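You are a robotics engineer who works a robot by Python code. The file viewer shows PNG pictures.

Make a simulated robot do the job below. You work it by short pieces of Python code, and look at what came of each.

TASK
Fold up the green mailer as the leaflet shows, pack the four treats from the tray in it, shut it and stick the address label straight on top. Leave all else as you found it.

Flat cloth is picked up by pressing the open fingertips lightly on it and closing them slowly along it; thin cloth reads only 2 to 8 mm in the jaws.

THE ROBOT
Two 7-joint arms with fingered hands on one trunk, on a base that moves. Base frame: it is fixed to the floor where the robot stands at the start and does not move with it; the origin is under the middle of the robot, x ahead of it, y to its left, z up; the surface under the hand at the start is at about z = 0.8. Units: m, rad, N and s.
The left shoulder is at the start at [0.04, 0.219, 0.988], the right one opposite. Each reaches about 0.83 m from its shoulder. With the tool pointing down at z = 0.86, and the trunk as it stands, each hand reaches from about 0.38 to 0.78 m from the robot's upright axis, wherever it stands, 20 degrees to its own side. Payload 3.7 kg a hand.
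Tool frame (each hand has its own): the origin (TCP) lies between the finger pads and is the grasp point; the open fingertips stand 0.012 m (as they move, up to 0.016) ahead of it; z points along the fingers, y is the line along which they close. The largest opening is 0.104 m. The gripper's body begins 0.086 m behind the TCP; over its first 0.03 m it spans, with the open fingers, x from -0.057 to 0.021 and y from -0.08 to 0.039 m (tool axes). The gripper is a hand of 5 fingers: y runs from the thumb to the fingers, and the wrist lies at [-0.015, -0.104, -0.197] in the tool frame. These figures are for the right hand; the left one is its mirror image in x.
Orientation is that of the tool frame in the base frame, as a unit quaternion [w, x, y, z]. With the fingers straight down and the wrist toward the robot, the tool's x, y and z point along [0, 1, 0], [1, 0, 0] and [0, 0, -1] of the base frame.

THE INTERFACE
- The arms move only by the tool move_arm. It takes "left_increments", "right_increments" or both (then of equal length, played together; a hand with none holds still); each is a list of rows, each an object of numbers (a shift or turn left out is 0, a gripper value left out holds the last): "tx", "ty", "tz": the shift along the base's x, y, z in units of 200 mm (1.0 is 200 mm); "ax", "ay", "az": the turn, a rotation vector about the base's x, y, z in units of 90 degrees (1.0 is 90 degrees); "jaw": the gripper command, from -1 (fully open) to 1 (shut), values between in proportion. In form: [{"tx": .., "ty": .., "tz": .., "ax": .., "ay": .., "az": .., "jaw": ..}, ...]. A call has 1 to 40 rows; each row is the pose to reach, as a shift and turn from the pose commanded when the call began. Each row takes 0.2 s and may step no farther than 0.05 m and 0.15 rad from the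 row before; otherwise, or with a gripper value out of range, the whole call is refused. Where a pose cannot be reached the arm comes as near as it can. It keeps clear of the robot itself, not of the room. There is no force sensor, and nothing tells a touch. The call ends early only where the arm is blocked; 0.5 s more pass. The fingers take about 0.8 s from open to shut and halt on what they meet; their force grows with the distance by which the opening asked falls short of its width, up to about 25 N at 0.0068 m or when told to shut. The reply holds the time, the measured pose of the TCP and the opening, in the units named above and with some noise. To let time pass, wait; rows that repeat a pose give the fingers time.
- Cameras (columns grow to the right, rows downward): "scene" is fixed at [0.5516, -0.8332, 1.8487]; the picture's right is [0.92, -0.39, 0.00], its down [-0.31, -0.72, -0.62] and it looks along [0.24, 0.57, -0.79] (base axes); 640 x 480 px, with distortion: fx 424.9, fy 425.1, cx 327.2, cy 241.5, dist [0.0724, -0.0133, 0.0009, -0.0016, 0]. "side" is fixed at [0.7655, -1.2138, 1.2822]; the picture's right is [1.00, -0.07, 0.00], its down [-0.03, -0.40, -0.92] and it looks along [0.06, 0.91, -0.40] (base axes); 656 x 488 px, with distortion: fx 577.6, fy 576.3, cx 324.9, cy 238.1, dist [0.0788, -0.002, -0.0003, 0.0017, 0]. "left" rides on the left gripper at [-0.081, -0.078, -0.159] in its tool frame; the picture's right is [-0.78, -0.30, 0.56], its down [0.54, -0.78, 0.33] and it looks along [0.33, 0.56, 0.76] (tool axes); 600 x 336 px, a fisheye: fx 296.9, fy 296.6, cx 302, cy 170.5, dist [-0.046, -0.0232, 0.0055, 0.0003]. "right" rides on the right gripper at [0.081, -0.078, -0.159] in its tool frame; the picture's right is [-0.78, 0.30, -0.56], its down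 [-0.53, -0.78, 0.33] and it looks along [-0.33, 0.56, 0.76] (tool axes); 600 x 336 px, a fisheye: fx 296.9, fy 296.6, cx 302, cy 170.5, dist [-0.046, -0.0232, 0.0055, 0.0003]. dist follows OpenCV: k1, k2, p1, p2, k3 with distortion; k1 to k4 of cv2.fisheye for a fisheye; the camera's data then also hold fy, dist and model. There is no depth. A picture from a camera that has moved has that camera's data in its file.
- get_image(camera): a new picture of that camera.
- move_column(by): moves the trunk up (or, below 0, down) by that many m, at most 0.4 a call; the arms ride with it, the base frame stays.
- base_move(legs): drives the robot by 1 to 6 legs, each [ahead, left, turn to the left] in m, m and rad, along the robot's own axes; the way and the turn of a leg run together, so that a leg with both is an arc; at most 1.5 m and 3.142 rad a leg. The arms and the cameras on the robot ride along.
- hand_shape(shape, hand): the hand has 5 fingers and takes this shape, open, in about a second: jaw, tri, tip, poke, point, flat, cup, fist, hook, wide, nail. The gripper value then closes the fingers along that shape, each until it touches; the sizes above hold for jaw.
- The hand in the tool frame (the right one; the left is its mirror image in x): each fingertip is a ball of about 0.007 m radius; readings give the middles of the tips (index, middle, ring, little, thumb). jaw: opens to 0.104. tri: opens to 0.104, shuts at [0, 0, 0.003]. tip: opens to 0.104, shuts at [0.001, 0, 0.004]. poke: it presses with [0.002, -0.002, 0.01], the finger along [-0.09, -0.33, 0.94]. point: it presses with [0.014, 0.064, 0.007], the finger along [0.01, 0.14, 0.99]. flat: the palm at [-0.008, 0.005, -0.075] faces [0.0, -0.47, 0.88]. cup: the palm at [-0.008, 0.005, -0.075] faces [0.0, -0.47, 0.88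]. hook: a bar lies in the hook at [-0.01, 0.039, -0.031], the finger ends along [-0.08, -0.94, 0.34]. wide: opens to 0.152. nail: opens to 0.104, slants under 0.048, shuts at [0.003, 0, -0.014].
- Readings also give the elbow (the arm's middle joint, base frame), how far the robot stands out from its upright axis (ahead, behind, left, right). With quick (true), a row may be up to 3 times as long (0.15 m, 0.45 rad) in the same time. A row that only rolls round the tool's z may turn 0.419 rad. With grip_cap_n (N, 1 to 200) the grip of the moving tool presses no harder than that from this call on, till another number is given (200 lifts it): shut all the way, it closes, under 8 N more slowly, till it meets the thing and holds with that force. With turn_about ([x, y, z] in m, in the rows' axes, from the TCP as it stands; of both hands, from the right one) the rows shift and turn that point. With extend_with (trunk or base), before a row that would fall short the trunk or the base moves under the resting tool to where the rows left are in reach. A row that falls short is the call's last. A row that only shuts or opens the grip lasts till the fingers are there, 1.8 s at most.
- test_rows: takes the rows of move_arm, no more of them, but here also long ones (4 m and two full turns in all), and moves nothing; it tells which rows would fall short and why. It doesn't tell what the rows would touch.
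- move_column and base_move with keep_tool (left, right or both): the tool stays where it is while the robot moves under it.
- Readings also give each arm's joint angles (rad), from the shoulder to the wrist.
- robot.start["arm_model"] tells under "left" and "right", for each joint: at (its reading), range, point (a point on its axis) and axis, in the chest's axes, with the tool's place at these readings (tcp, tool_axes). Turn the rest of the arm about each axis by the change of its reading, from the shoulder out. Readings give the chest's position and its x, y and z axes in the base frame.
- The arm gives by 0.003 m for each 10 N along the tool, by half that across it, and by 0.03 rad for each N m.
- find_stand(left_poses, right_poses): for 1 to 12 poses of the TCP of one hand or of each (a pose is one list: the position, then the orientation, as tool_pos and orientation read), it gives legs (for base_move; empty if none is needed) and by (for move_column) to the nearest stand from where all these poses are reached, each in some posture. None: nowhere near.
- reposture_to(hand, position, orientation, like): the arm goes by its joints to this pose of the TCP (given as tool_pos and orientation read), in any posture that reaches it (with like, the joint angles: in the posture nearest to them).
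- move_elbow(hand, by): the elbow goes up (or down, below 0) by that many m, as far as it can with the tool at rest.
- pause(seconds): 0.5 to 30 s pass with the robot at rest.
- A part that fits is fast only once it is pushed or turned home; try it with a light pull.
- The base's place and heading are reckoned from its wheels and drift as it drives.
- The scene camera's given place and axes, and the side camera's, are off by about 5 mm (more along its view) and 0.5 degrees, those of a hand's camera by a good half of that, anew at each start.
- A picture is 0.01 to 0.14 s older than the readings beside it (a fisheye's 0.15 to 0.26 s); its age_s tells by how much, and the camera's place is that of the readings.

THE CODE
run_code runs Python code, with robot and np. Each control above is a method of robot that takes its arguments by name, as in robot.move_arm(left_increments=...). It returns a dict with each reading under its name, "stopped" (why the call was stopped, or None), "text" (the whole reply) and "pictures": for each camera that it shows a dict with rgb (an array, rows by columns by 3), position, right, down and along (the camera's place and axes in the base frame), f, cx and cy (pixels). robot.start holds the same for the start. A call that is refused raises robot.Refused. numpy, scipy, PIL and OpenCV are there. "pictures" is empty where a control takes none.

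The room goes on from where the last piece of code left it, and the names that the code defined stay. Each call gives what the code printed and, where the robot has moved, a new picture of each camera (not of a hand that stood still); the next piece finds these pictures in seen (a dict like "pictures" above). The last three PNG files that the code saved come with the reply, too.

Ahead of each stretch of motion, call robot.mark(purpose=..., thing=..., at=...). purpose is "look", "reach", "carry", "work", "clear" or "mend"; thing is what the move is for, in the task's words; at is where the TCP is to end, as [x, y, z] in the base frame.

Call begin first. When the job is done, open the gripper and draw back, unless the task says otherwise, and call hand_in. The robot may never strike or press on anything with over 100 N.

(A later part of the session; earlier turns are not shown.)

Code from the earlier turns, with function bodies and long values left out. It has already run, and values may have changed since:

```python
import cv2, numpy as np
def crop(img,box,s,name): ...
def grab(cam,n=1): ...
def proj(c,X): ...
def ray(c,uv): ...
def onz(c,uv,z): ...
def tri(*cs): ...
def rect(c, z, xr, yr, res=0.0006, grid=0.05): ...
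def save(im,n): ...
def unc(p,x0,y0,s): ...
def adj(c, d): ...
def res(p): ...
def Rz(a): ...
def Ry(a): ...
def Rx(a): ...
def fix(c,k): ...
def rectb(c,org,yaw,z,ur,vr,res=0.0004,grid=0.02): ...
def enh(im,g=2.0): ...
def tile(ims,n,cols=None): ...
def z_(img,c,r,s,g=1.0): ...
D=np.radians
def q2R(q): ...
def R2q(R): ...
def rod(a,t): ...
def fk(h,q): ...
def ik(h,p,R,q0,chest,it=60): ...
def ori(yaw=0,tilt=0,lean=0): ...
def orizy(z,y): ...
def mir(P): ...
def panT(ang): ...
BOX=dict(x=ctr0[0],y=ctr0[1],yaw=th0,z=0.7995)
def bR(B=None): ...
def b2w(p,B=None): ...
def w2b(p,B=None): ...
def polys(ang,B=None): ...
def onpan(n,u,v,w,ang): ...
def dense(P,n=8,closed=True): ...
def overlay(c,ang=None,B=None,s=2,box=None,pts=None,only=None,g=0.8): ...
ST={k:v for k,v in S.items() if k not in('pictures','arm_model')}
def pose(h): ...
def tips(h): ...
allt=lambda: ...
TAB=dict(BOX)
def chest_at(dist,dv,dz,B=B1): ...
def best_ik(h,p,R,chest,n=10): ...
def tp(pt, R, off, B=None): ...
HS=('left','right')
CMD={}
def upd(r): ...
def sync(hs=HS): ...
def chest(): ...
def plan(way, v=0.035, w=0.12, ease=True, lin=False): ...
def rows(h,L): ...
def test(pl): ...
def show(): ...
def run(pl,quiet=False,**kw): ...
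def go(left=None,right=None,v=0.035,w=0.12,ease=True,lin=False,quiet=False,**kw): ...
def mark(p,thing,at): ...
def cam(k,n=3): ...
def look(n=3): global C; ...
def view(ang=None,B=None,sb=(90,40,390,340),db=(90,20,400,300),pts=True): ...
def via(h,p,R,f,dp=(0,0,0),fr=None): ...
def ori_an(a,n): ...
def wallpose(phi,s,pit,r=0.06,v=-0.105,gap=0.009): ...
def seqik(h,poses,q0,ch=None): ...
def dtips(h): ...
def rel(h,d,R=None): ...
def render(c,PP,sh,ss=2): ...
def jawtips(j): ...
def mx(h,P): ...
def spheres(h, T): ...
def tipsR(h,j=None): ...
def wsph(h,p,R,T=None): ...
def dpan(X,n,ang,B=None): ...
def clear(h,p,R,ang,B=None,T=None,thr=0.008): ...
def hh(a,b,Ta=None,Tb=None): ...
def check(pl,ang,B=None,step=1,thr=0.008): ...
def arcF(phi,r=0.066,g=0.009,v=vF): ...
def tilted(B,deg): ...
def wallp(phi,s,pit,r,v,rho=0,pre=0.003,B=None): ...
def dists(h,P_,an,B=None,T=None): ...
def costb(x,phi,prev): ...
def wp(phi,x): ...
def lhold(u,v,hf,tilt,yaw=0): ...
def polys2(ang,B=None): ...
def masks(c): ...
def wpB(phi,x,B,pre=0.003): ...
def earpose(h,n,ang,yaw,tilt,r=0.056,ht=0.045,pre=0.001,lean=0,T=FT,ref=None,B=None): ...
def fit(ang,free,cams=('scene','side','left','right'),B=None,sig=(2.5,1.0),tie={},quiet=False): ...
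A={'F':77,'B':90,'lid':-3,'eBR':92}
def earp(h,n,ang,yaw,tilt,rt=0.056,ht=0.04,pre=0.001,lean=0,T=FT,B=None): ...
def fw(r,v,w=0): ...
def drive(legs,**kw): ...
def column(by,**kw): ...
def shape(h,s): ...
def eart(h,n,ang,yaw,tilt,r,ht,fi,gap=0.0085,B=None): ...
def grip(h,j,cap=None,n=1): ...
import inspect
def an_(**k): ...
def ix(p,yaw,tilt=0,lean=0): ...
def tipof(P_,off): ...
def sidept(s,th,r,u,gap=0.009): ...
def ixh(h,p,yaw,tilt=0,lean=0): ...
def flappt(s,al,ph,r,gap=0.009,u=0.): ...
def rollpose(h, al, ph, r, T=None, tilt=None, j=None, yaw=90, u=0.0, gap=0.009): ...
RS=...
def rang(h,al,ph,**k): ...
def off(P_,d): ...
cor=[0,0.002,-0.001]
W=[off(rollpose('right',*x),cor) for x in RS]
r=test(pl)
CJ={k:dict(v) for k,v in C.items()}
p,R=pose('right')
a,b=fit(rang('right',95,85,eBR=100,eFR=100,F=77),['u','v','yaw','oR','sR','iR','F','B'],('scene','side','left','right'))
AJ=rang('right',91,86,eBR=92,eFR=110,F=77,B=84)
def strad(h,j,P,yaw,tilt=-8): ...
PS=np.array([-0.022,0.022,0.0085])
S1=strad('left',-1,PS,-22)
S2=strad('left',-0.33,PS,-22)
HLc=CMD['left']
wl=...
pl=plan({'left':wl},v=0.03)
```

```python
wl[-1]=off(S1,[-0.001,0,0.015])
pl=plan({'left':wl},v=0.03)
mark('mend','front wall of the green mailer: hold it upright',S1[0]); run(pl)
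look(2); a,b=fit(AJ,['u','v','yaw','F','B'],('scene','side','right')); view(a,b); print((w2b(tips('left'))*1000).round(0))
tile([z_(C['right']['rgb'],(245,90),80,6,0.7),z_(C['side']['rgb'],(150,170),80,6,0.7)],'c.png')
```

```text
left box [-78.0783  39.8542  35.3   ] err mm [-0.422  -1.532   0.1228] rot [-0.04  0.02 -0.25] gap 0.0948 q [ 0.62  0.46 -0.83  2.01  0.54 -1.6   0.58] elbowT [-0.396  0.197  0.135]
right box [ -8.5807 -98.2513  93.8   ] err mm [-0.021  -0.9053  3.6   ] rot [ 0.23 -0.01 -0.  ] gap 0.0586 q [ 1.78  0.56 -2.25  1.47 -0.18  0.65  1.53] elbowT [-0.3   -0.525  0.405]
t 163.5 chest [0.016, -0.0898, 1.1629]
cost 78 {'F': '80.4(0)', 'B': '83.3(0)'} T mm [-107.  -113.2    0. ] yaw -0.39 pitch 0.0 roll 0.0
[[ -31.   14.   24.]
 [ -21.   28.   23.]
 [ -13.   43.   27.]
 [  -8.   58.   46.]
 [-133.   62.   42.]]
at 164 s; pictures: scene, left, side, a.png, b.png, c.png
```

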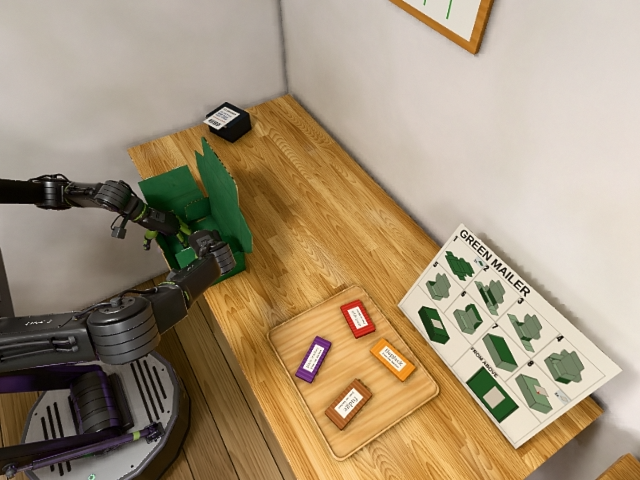

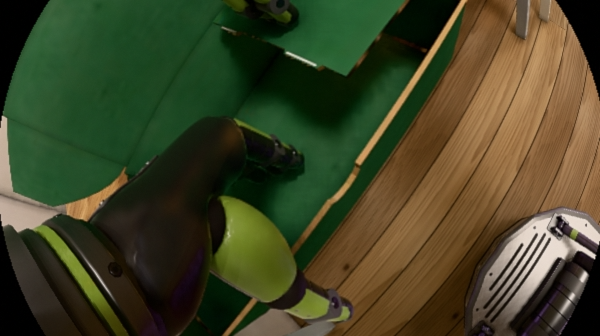

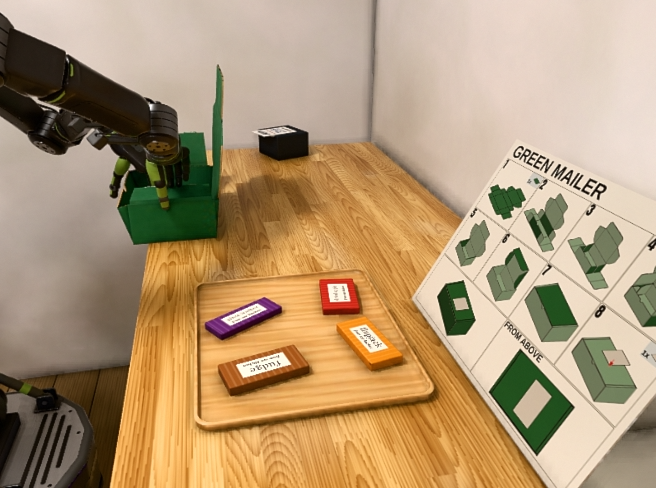

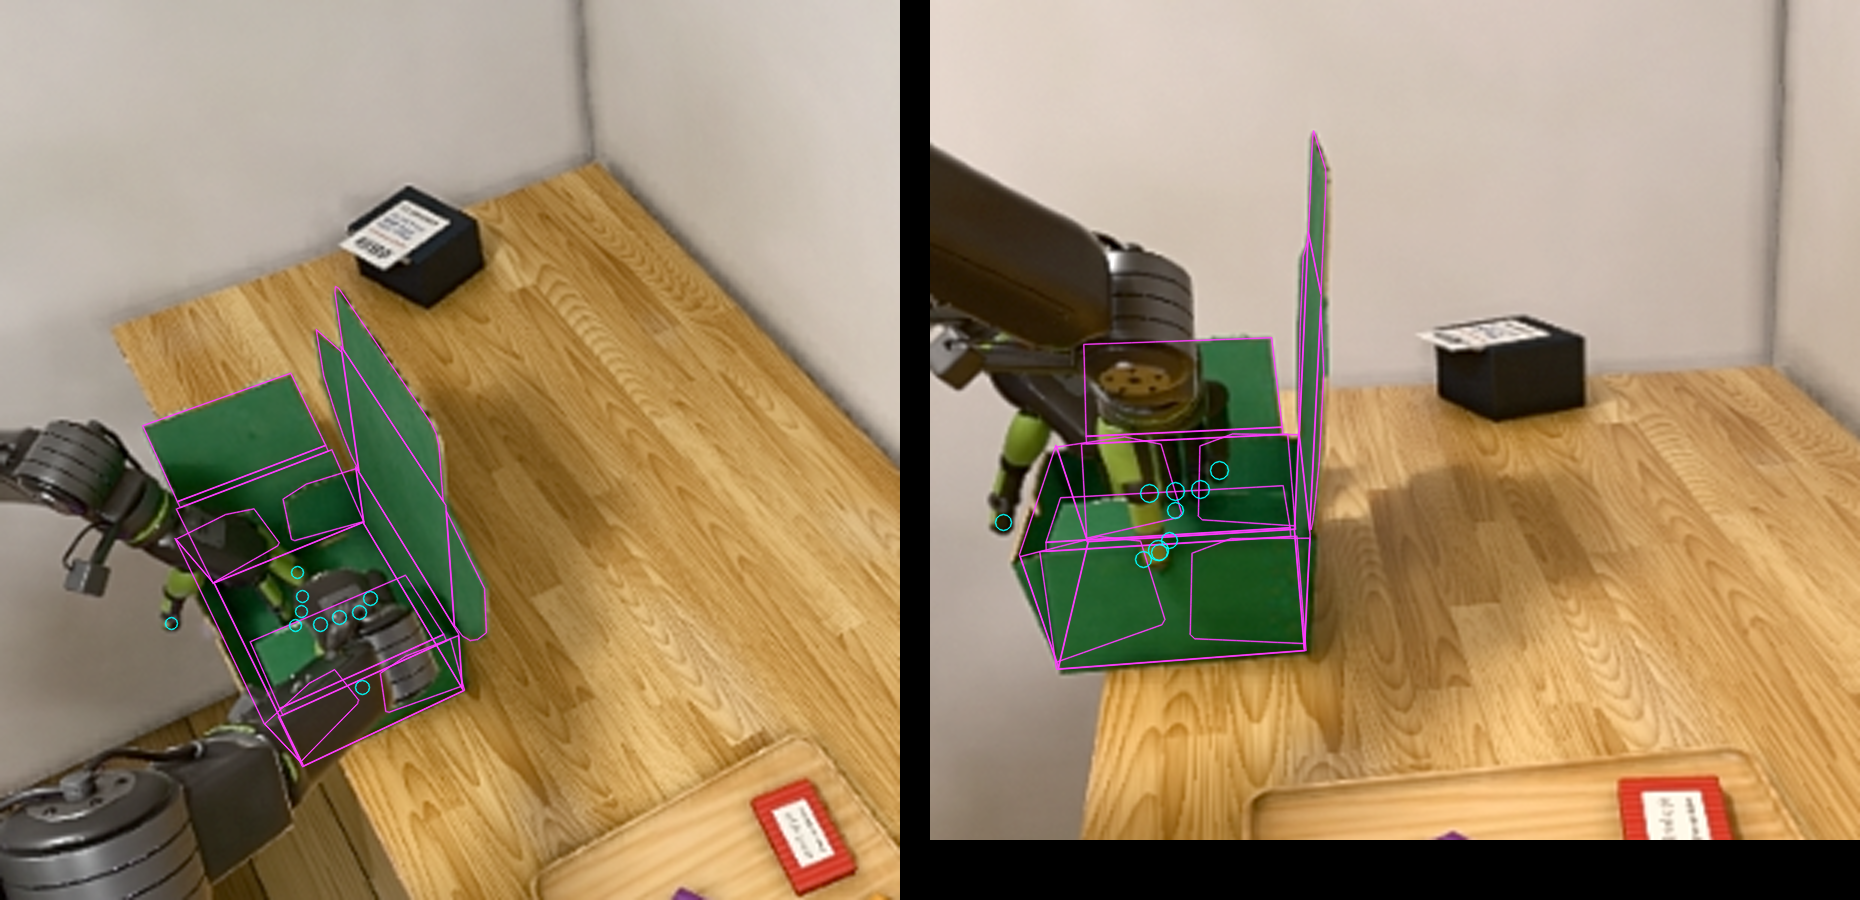

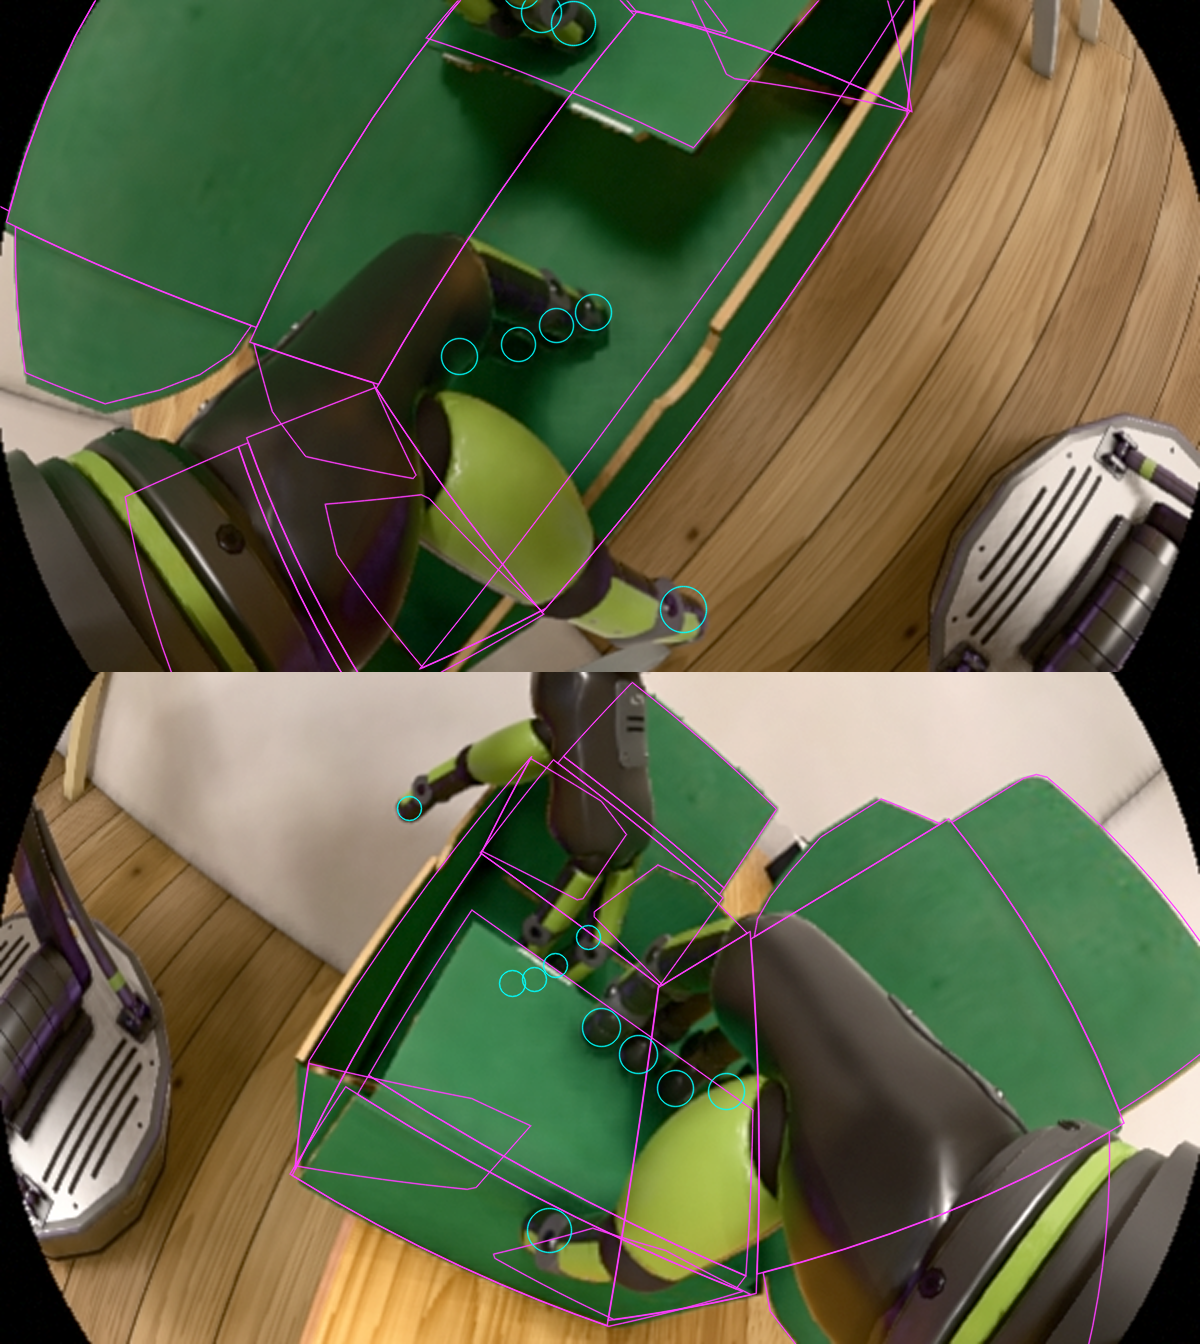

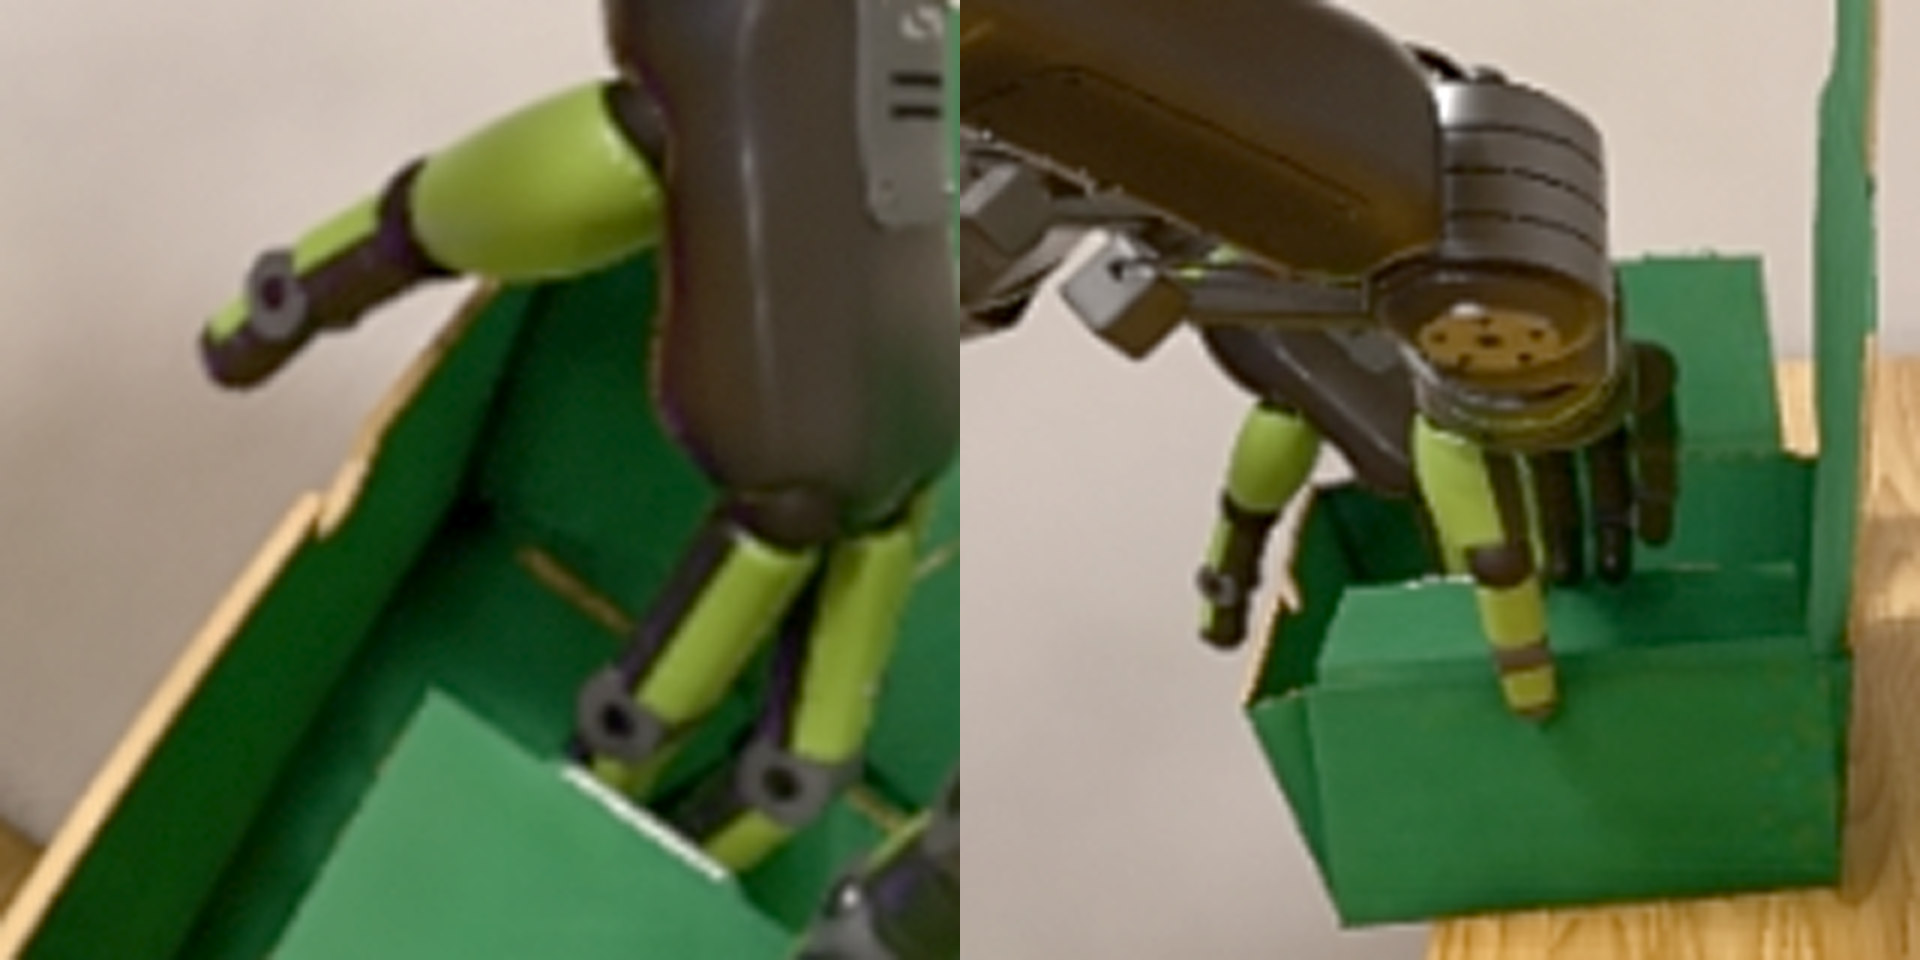

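```python
PSp=PS+[0,0,-0.003]
wl=[strad('left',-1,PS+[0,0,0.002],-22),strad('left',-0.9,PSp,-22),strad('left',-0.65,PSp,-22),strad('left',-0.4,PSp,-22)]
mark('work','front wall of the green mailer: hold it upright',wl[-1][0])
pl=plan({'left':wl},v=0.007); print(len(pl['left'])); run(pl)
look(2); print((w2b(tips('left'))*1000).round(0))
def cand(k,name,vals,ang,only,s=2,box=None,B=None):
    im=overlay(C[k],None,B,s=s,box=box); x0,y0=(box[0],box[1]) if box else (0,0)
    for val,col in zip(vals,[(255,0,0),(255,255,0),(0,255,255),(255,60,255),(255,255,255)]):
        for n in only:
            uv=(proj(C[k],dense(polys(dict(ang,**{name:val}),B)[n]))-[x0,y0]+0.5)*s-0.5
            for a_,b_ in zip(uv[:-1],uv[1:]):
                if abs(a_).max()<5000 and abs(b_).max()<5000: cv2.line(im,tuple((a_*16).astype(int).tolist()),tuple((b_*16).astype(int).tolist()),col,1,cv2.LINE_AA,4)
    return im
tile([cand(k,'F',[80,85,90],AJ,['F']) for k in HS],'b.png',1)
tile([z_(C['right']['rgb'],(215,170),110,4,0.7),z_(C['side']['rgb'],(150,170),110,4,0.7)],'c.png')
```

```text
6
left box [-62.2994  33.3915  16.5   ] err mm [ 0.0143 -2.1999  1.3454] rot [-0.08 -0.13 -0.25] gap 0.0363 q [ 0.62  0.43 -0.84  1.93  0.51 -1.53  0.56] elbowT [-0.395  0.191  0.129]
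right box [ -7.9461 -98.034   90.8   ] err mm [ 0.6137 -0.688   0.6   ] rot [0.12 0.11 0.01] gap 0.058 q [ 1.77  0.56 -2.25  1.46 -0.18  0.65  1.53] elbowT [-0.3   -0.525  0.405]
t 165.7 chest [0.0164, -0.0894, 1.1622]
[[-44.  19.  11.]
 [-33.  34.   9.]
 [-25.  48.  12.]
 [-16.  61.  24.]
 [-76.  38.  18.]]
at 166 s; pictures: scene, left, side, b.png, c.png
```

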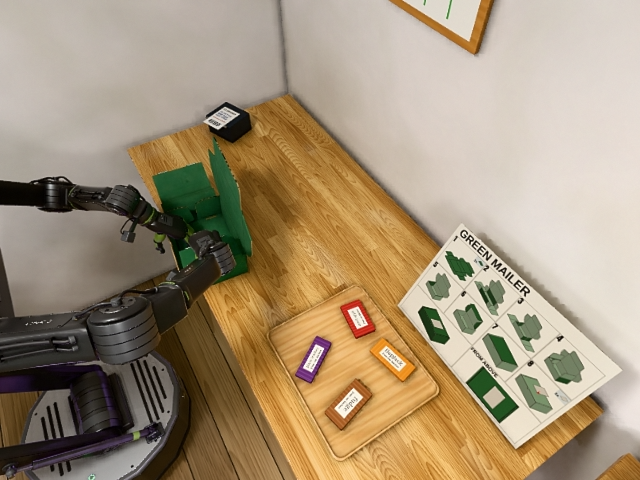

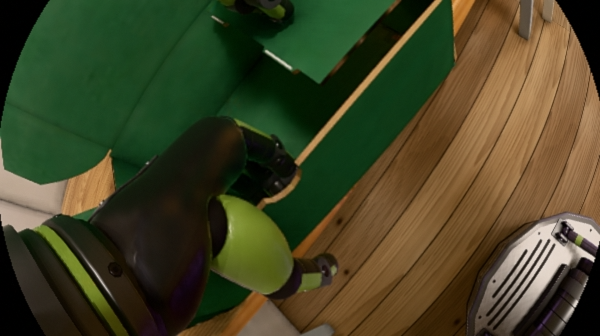

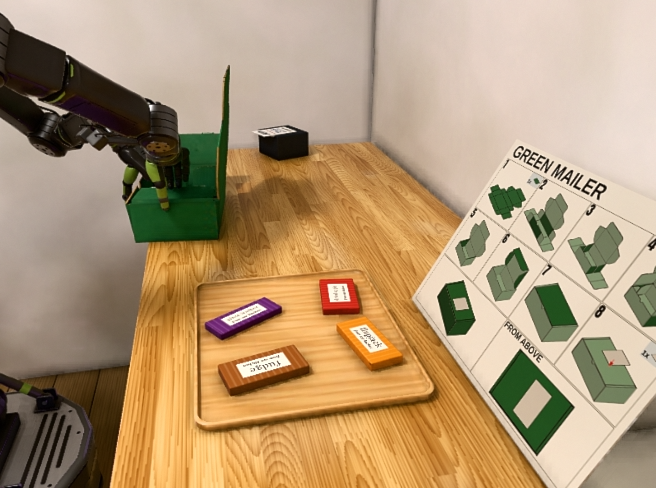

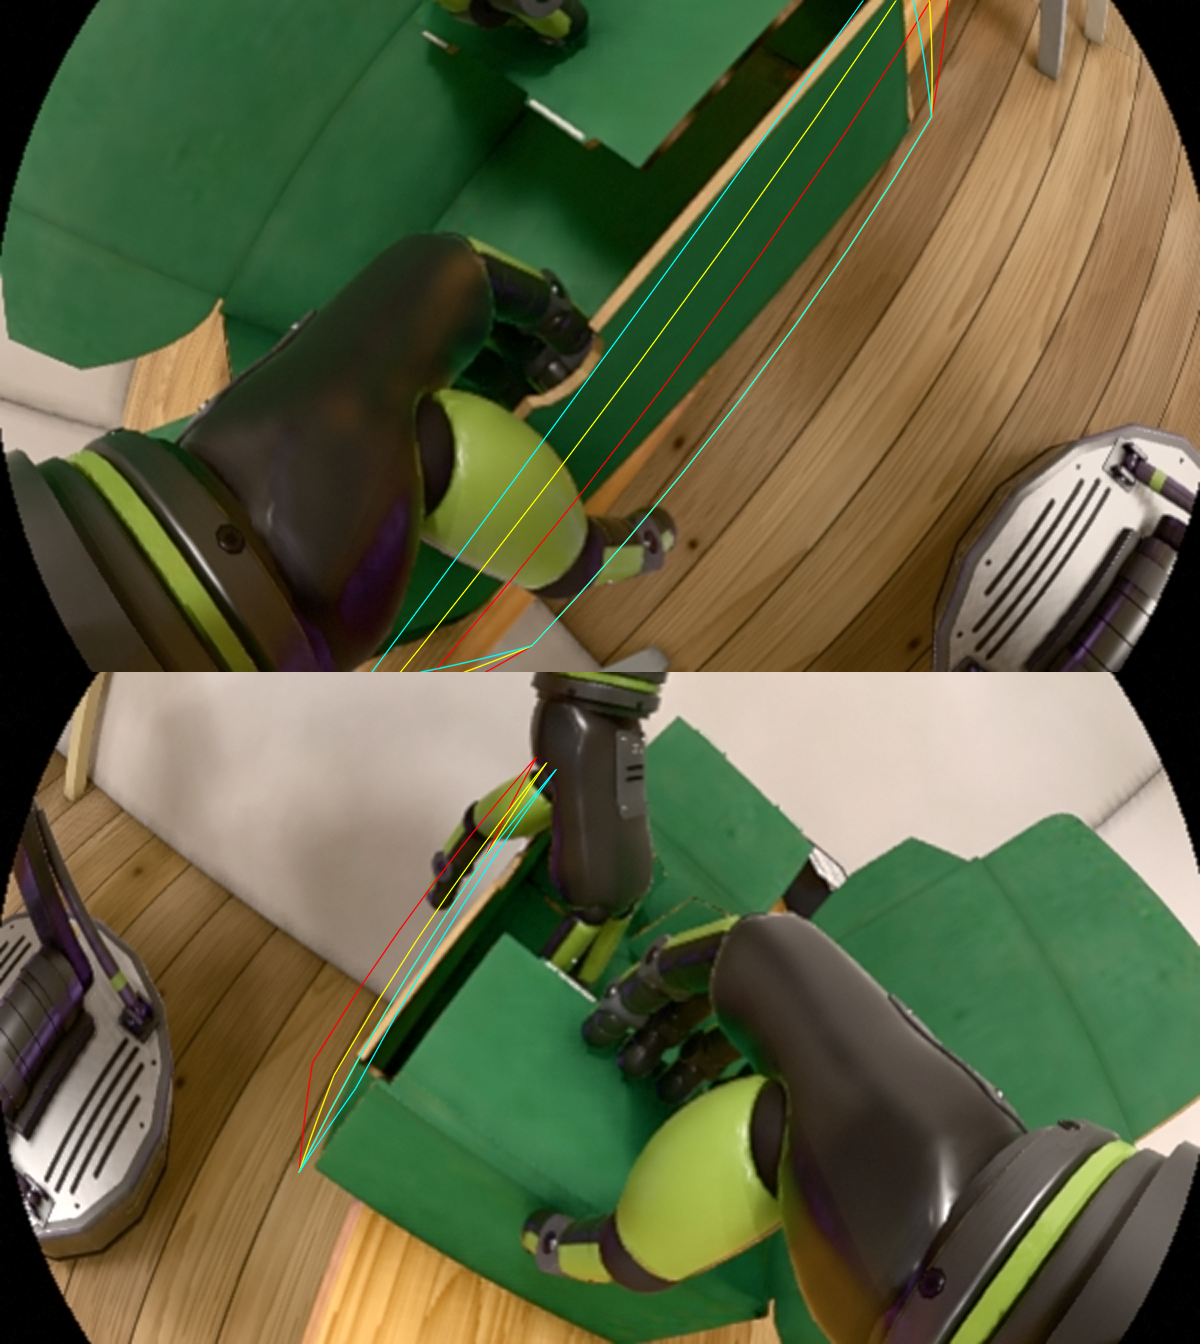

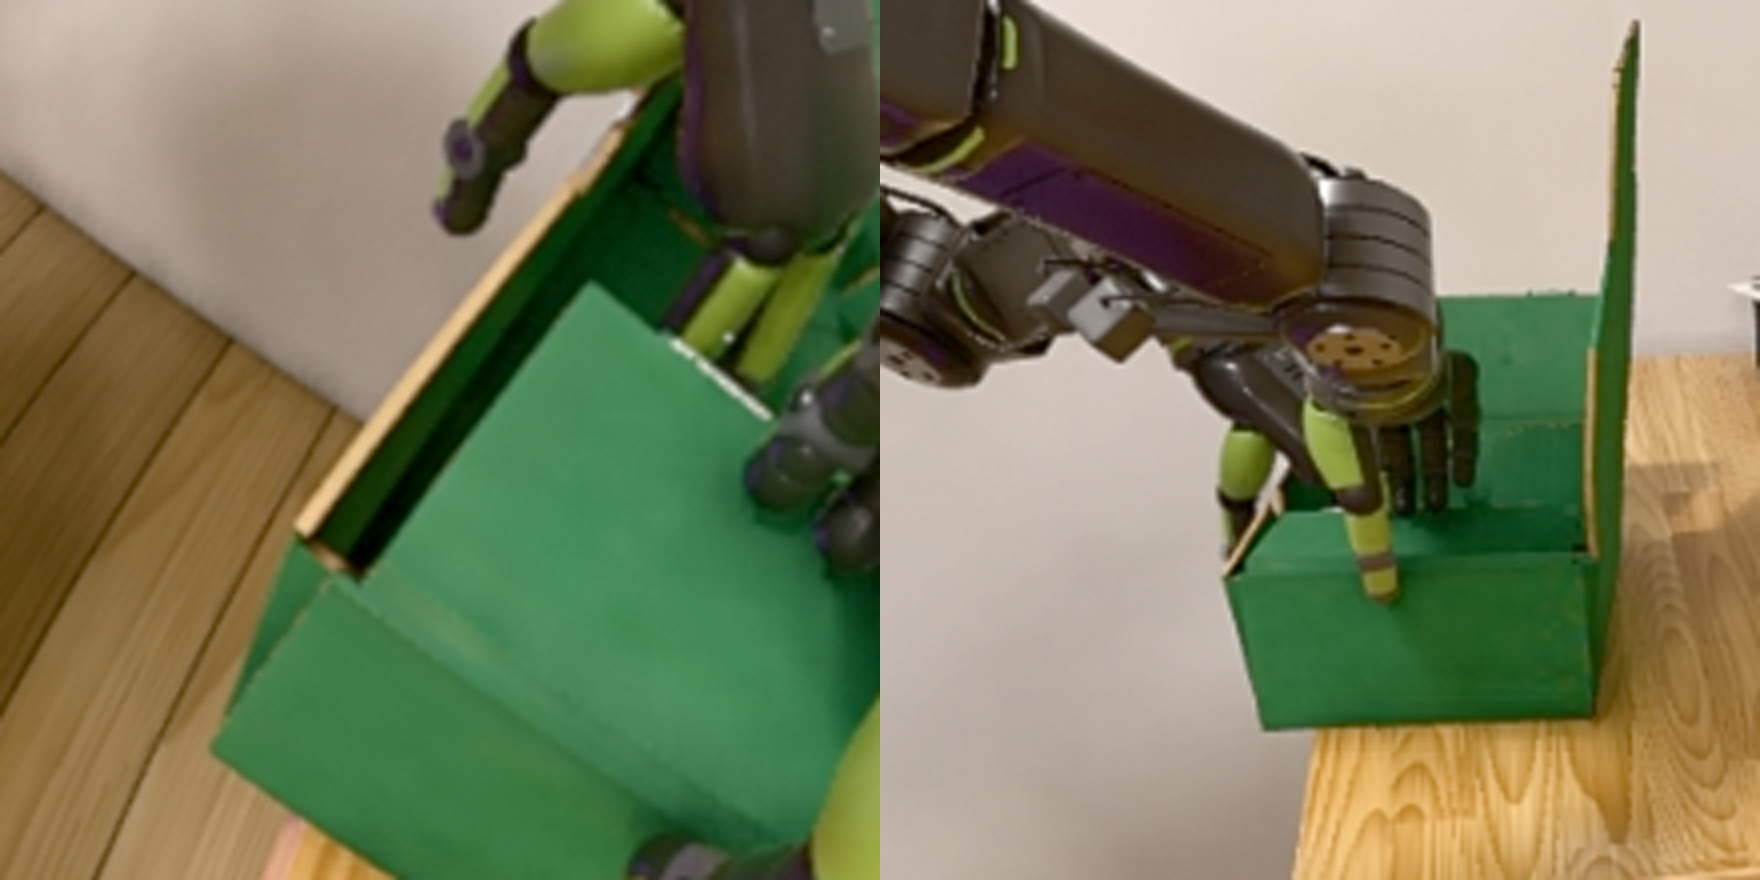

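```python
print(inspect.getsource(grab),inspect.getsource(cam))
r=robot.get_image(camera='left'); print(r['text'][:1500])
look(2)
B0=dict(BOX); B0['yaw']+=D(-6); B0['x'],B0['y'],_=b2w([0.018,0,0])
a,b=fit(dict(AJ,F=85,eFR=90),['u','v','yaw','F','B'],('scene','side','left','right'),B=B0,sig=(4,2.5,1.0)); view(a,b)
```

```text
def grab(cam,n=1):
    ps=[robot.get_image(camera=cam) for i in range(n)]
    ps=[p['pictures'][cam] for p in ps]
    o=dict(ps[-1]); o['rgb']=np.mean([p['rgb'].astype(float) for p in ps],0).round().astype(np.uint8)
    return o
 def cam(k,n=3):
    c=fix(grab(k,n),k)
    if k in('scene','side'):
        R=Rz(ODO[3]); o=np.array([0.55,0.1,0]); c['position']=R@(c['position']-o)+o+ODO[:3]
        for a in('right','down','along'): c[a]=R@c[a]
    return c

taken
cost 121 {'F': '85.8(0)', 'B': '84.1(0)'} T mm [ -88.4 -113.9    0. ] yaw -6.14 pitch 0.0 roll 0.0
at 166 s; pictures: a.png, b.png
```

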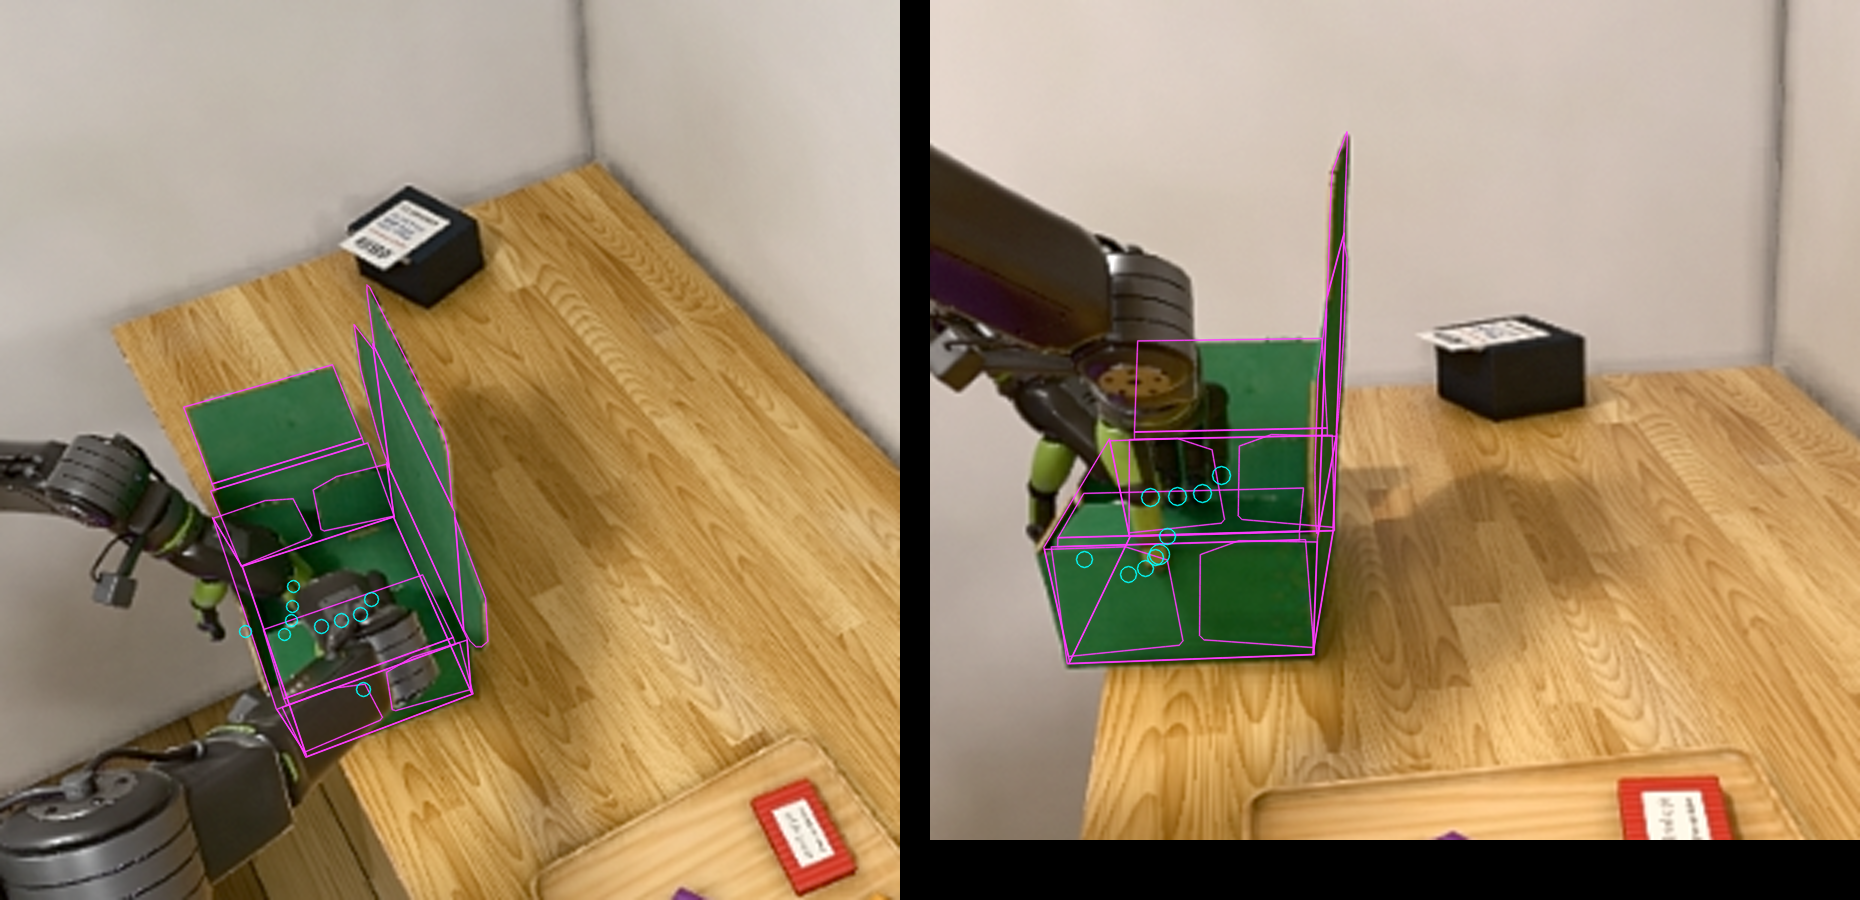

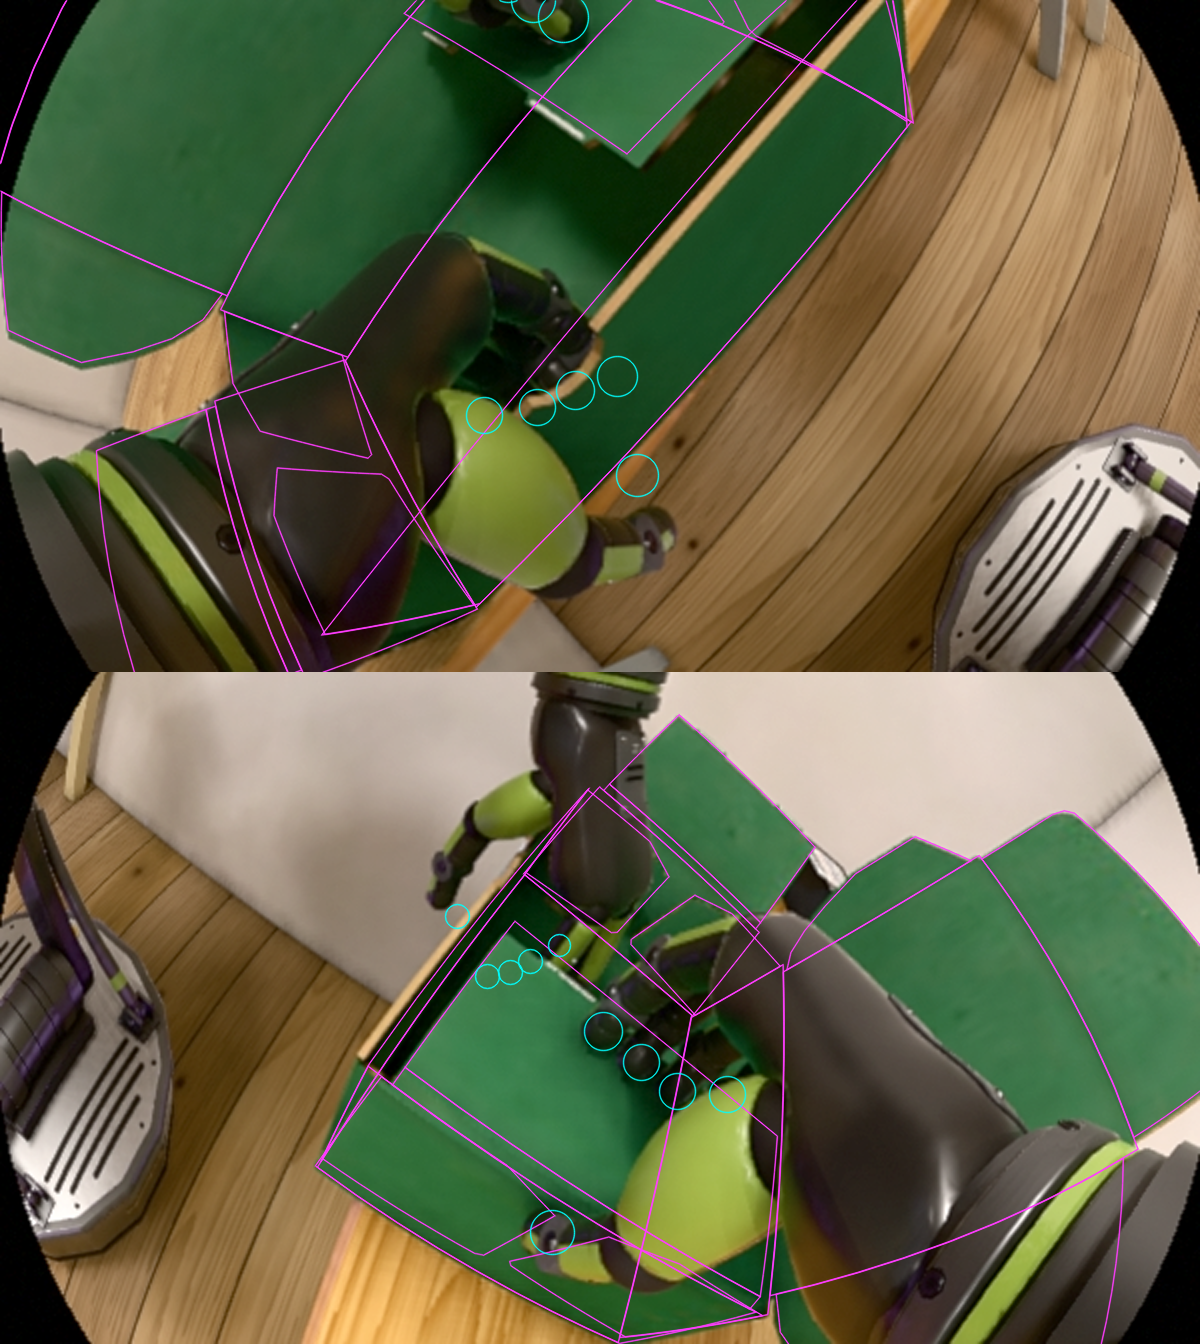

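```python
p,R=pose('left')
def unz(uv,box0,s): return (np.array(uv,float)+0.5)/s-0.5+np.array(box0)
X,e=tri((C['scene'],unz((212,630),(90,40),3)),(C['side'],unz((1040-930,535),(90,20),3)),(C['right'],unz((440,895-672),(0,0),2)),(C['left'],unz((655,530),(0,0),2)))
print('thumb tool',(X-p)@R,e, 'reading',ST['left_fingertips'], {k:C[k].get('age_s') for k in C})
r=robot.pause(seconds=0.5); upd(r); show(); print(np.round(ST['left_fingertips'],4))
look(2); view(a,b)
```

```text
thumb tool [-0.0115 -0.0371 -0.014 ] [np.float64(0.004254846240030694), np.float64(0.0065859327695126325), np.float64(0.01224061048685203), np.float64(0.0035932235864419696)] reading [[-0.0061, 0.0227, 0.0029], [0.0116, 0.0278, 0.0033], [0.0276, 0.0289, 0.0001], [0.0433, 0.0306, -0.012], [-0.0012, -0.014, 0.0009]] {'scene': 0.13, 'side': 0.125, 'left': 0.207, 'right': 0.214}
left box [-63.2505  33.8222  18.4   ] err mm [-0.9368 -1.7692  3.2454] rot [-0.27 -0.51 -0.32] gap 0.075 q [ 0.62  0.43 -0.84  1.93  0.51 -1.53  0.56] elbowT [-0.396  0.19   0.129]
right box [ -9.2478 -97.9597  91.8   ] err mm [-0.688  -0.6137  1.6   ] rot [ 0.11 -0.01 -0.  ] gap 0.058 q [ 1.77  0.56 -2.25  1.46 -0.18  0.65  1.53] elbowT [-0.304 -0.525  0.405]
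t 166.5 chest [0.0157, -0.0896, 1.1633]
[[-0.007   0.0503  0.0022]
 [ 0.0105  0.0438  0.0035]
 [ 0.027   0.0437  0.0003]
 [ 0.0422  0.0447 -0.0132]
 [ 0.0002 -0.044   0.0035]]
at 167 s; pictures: scene, left, side, a.png, b.png
```

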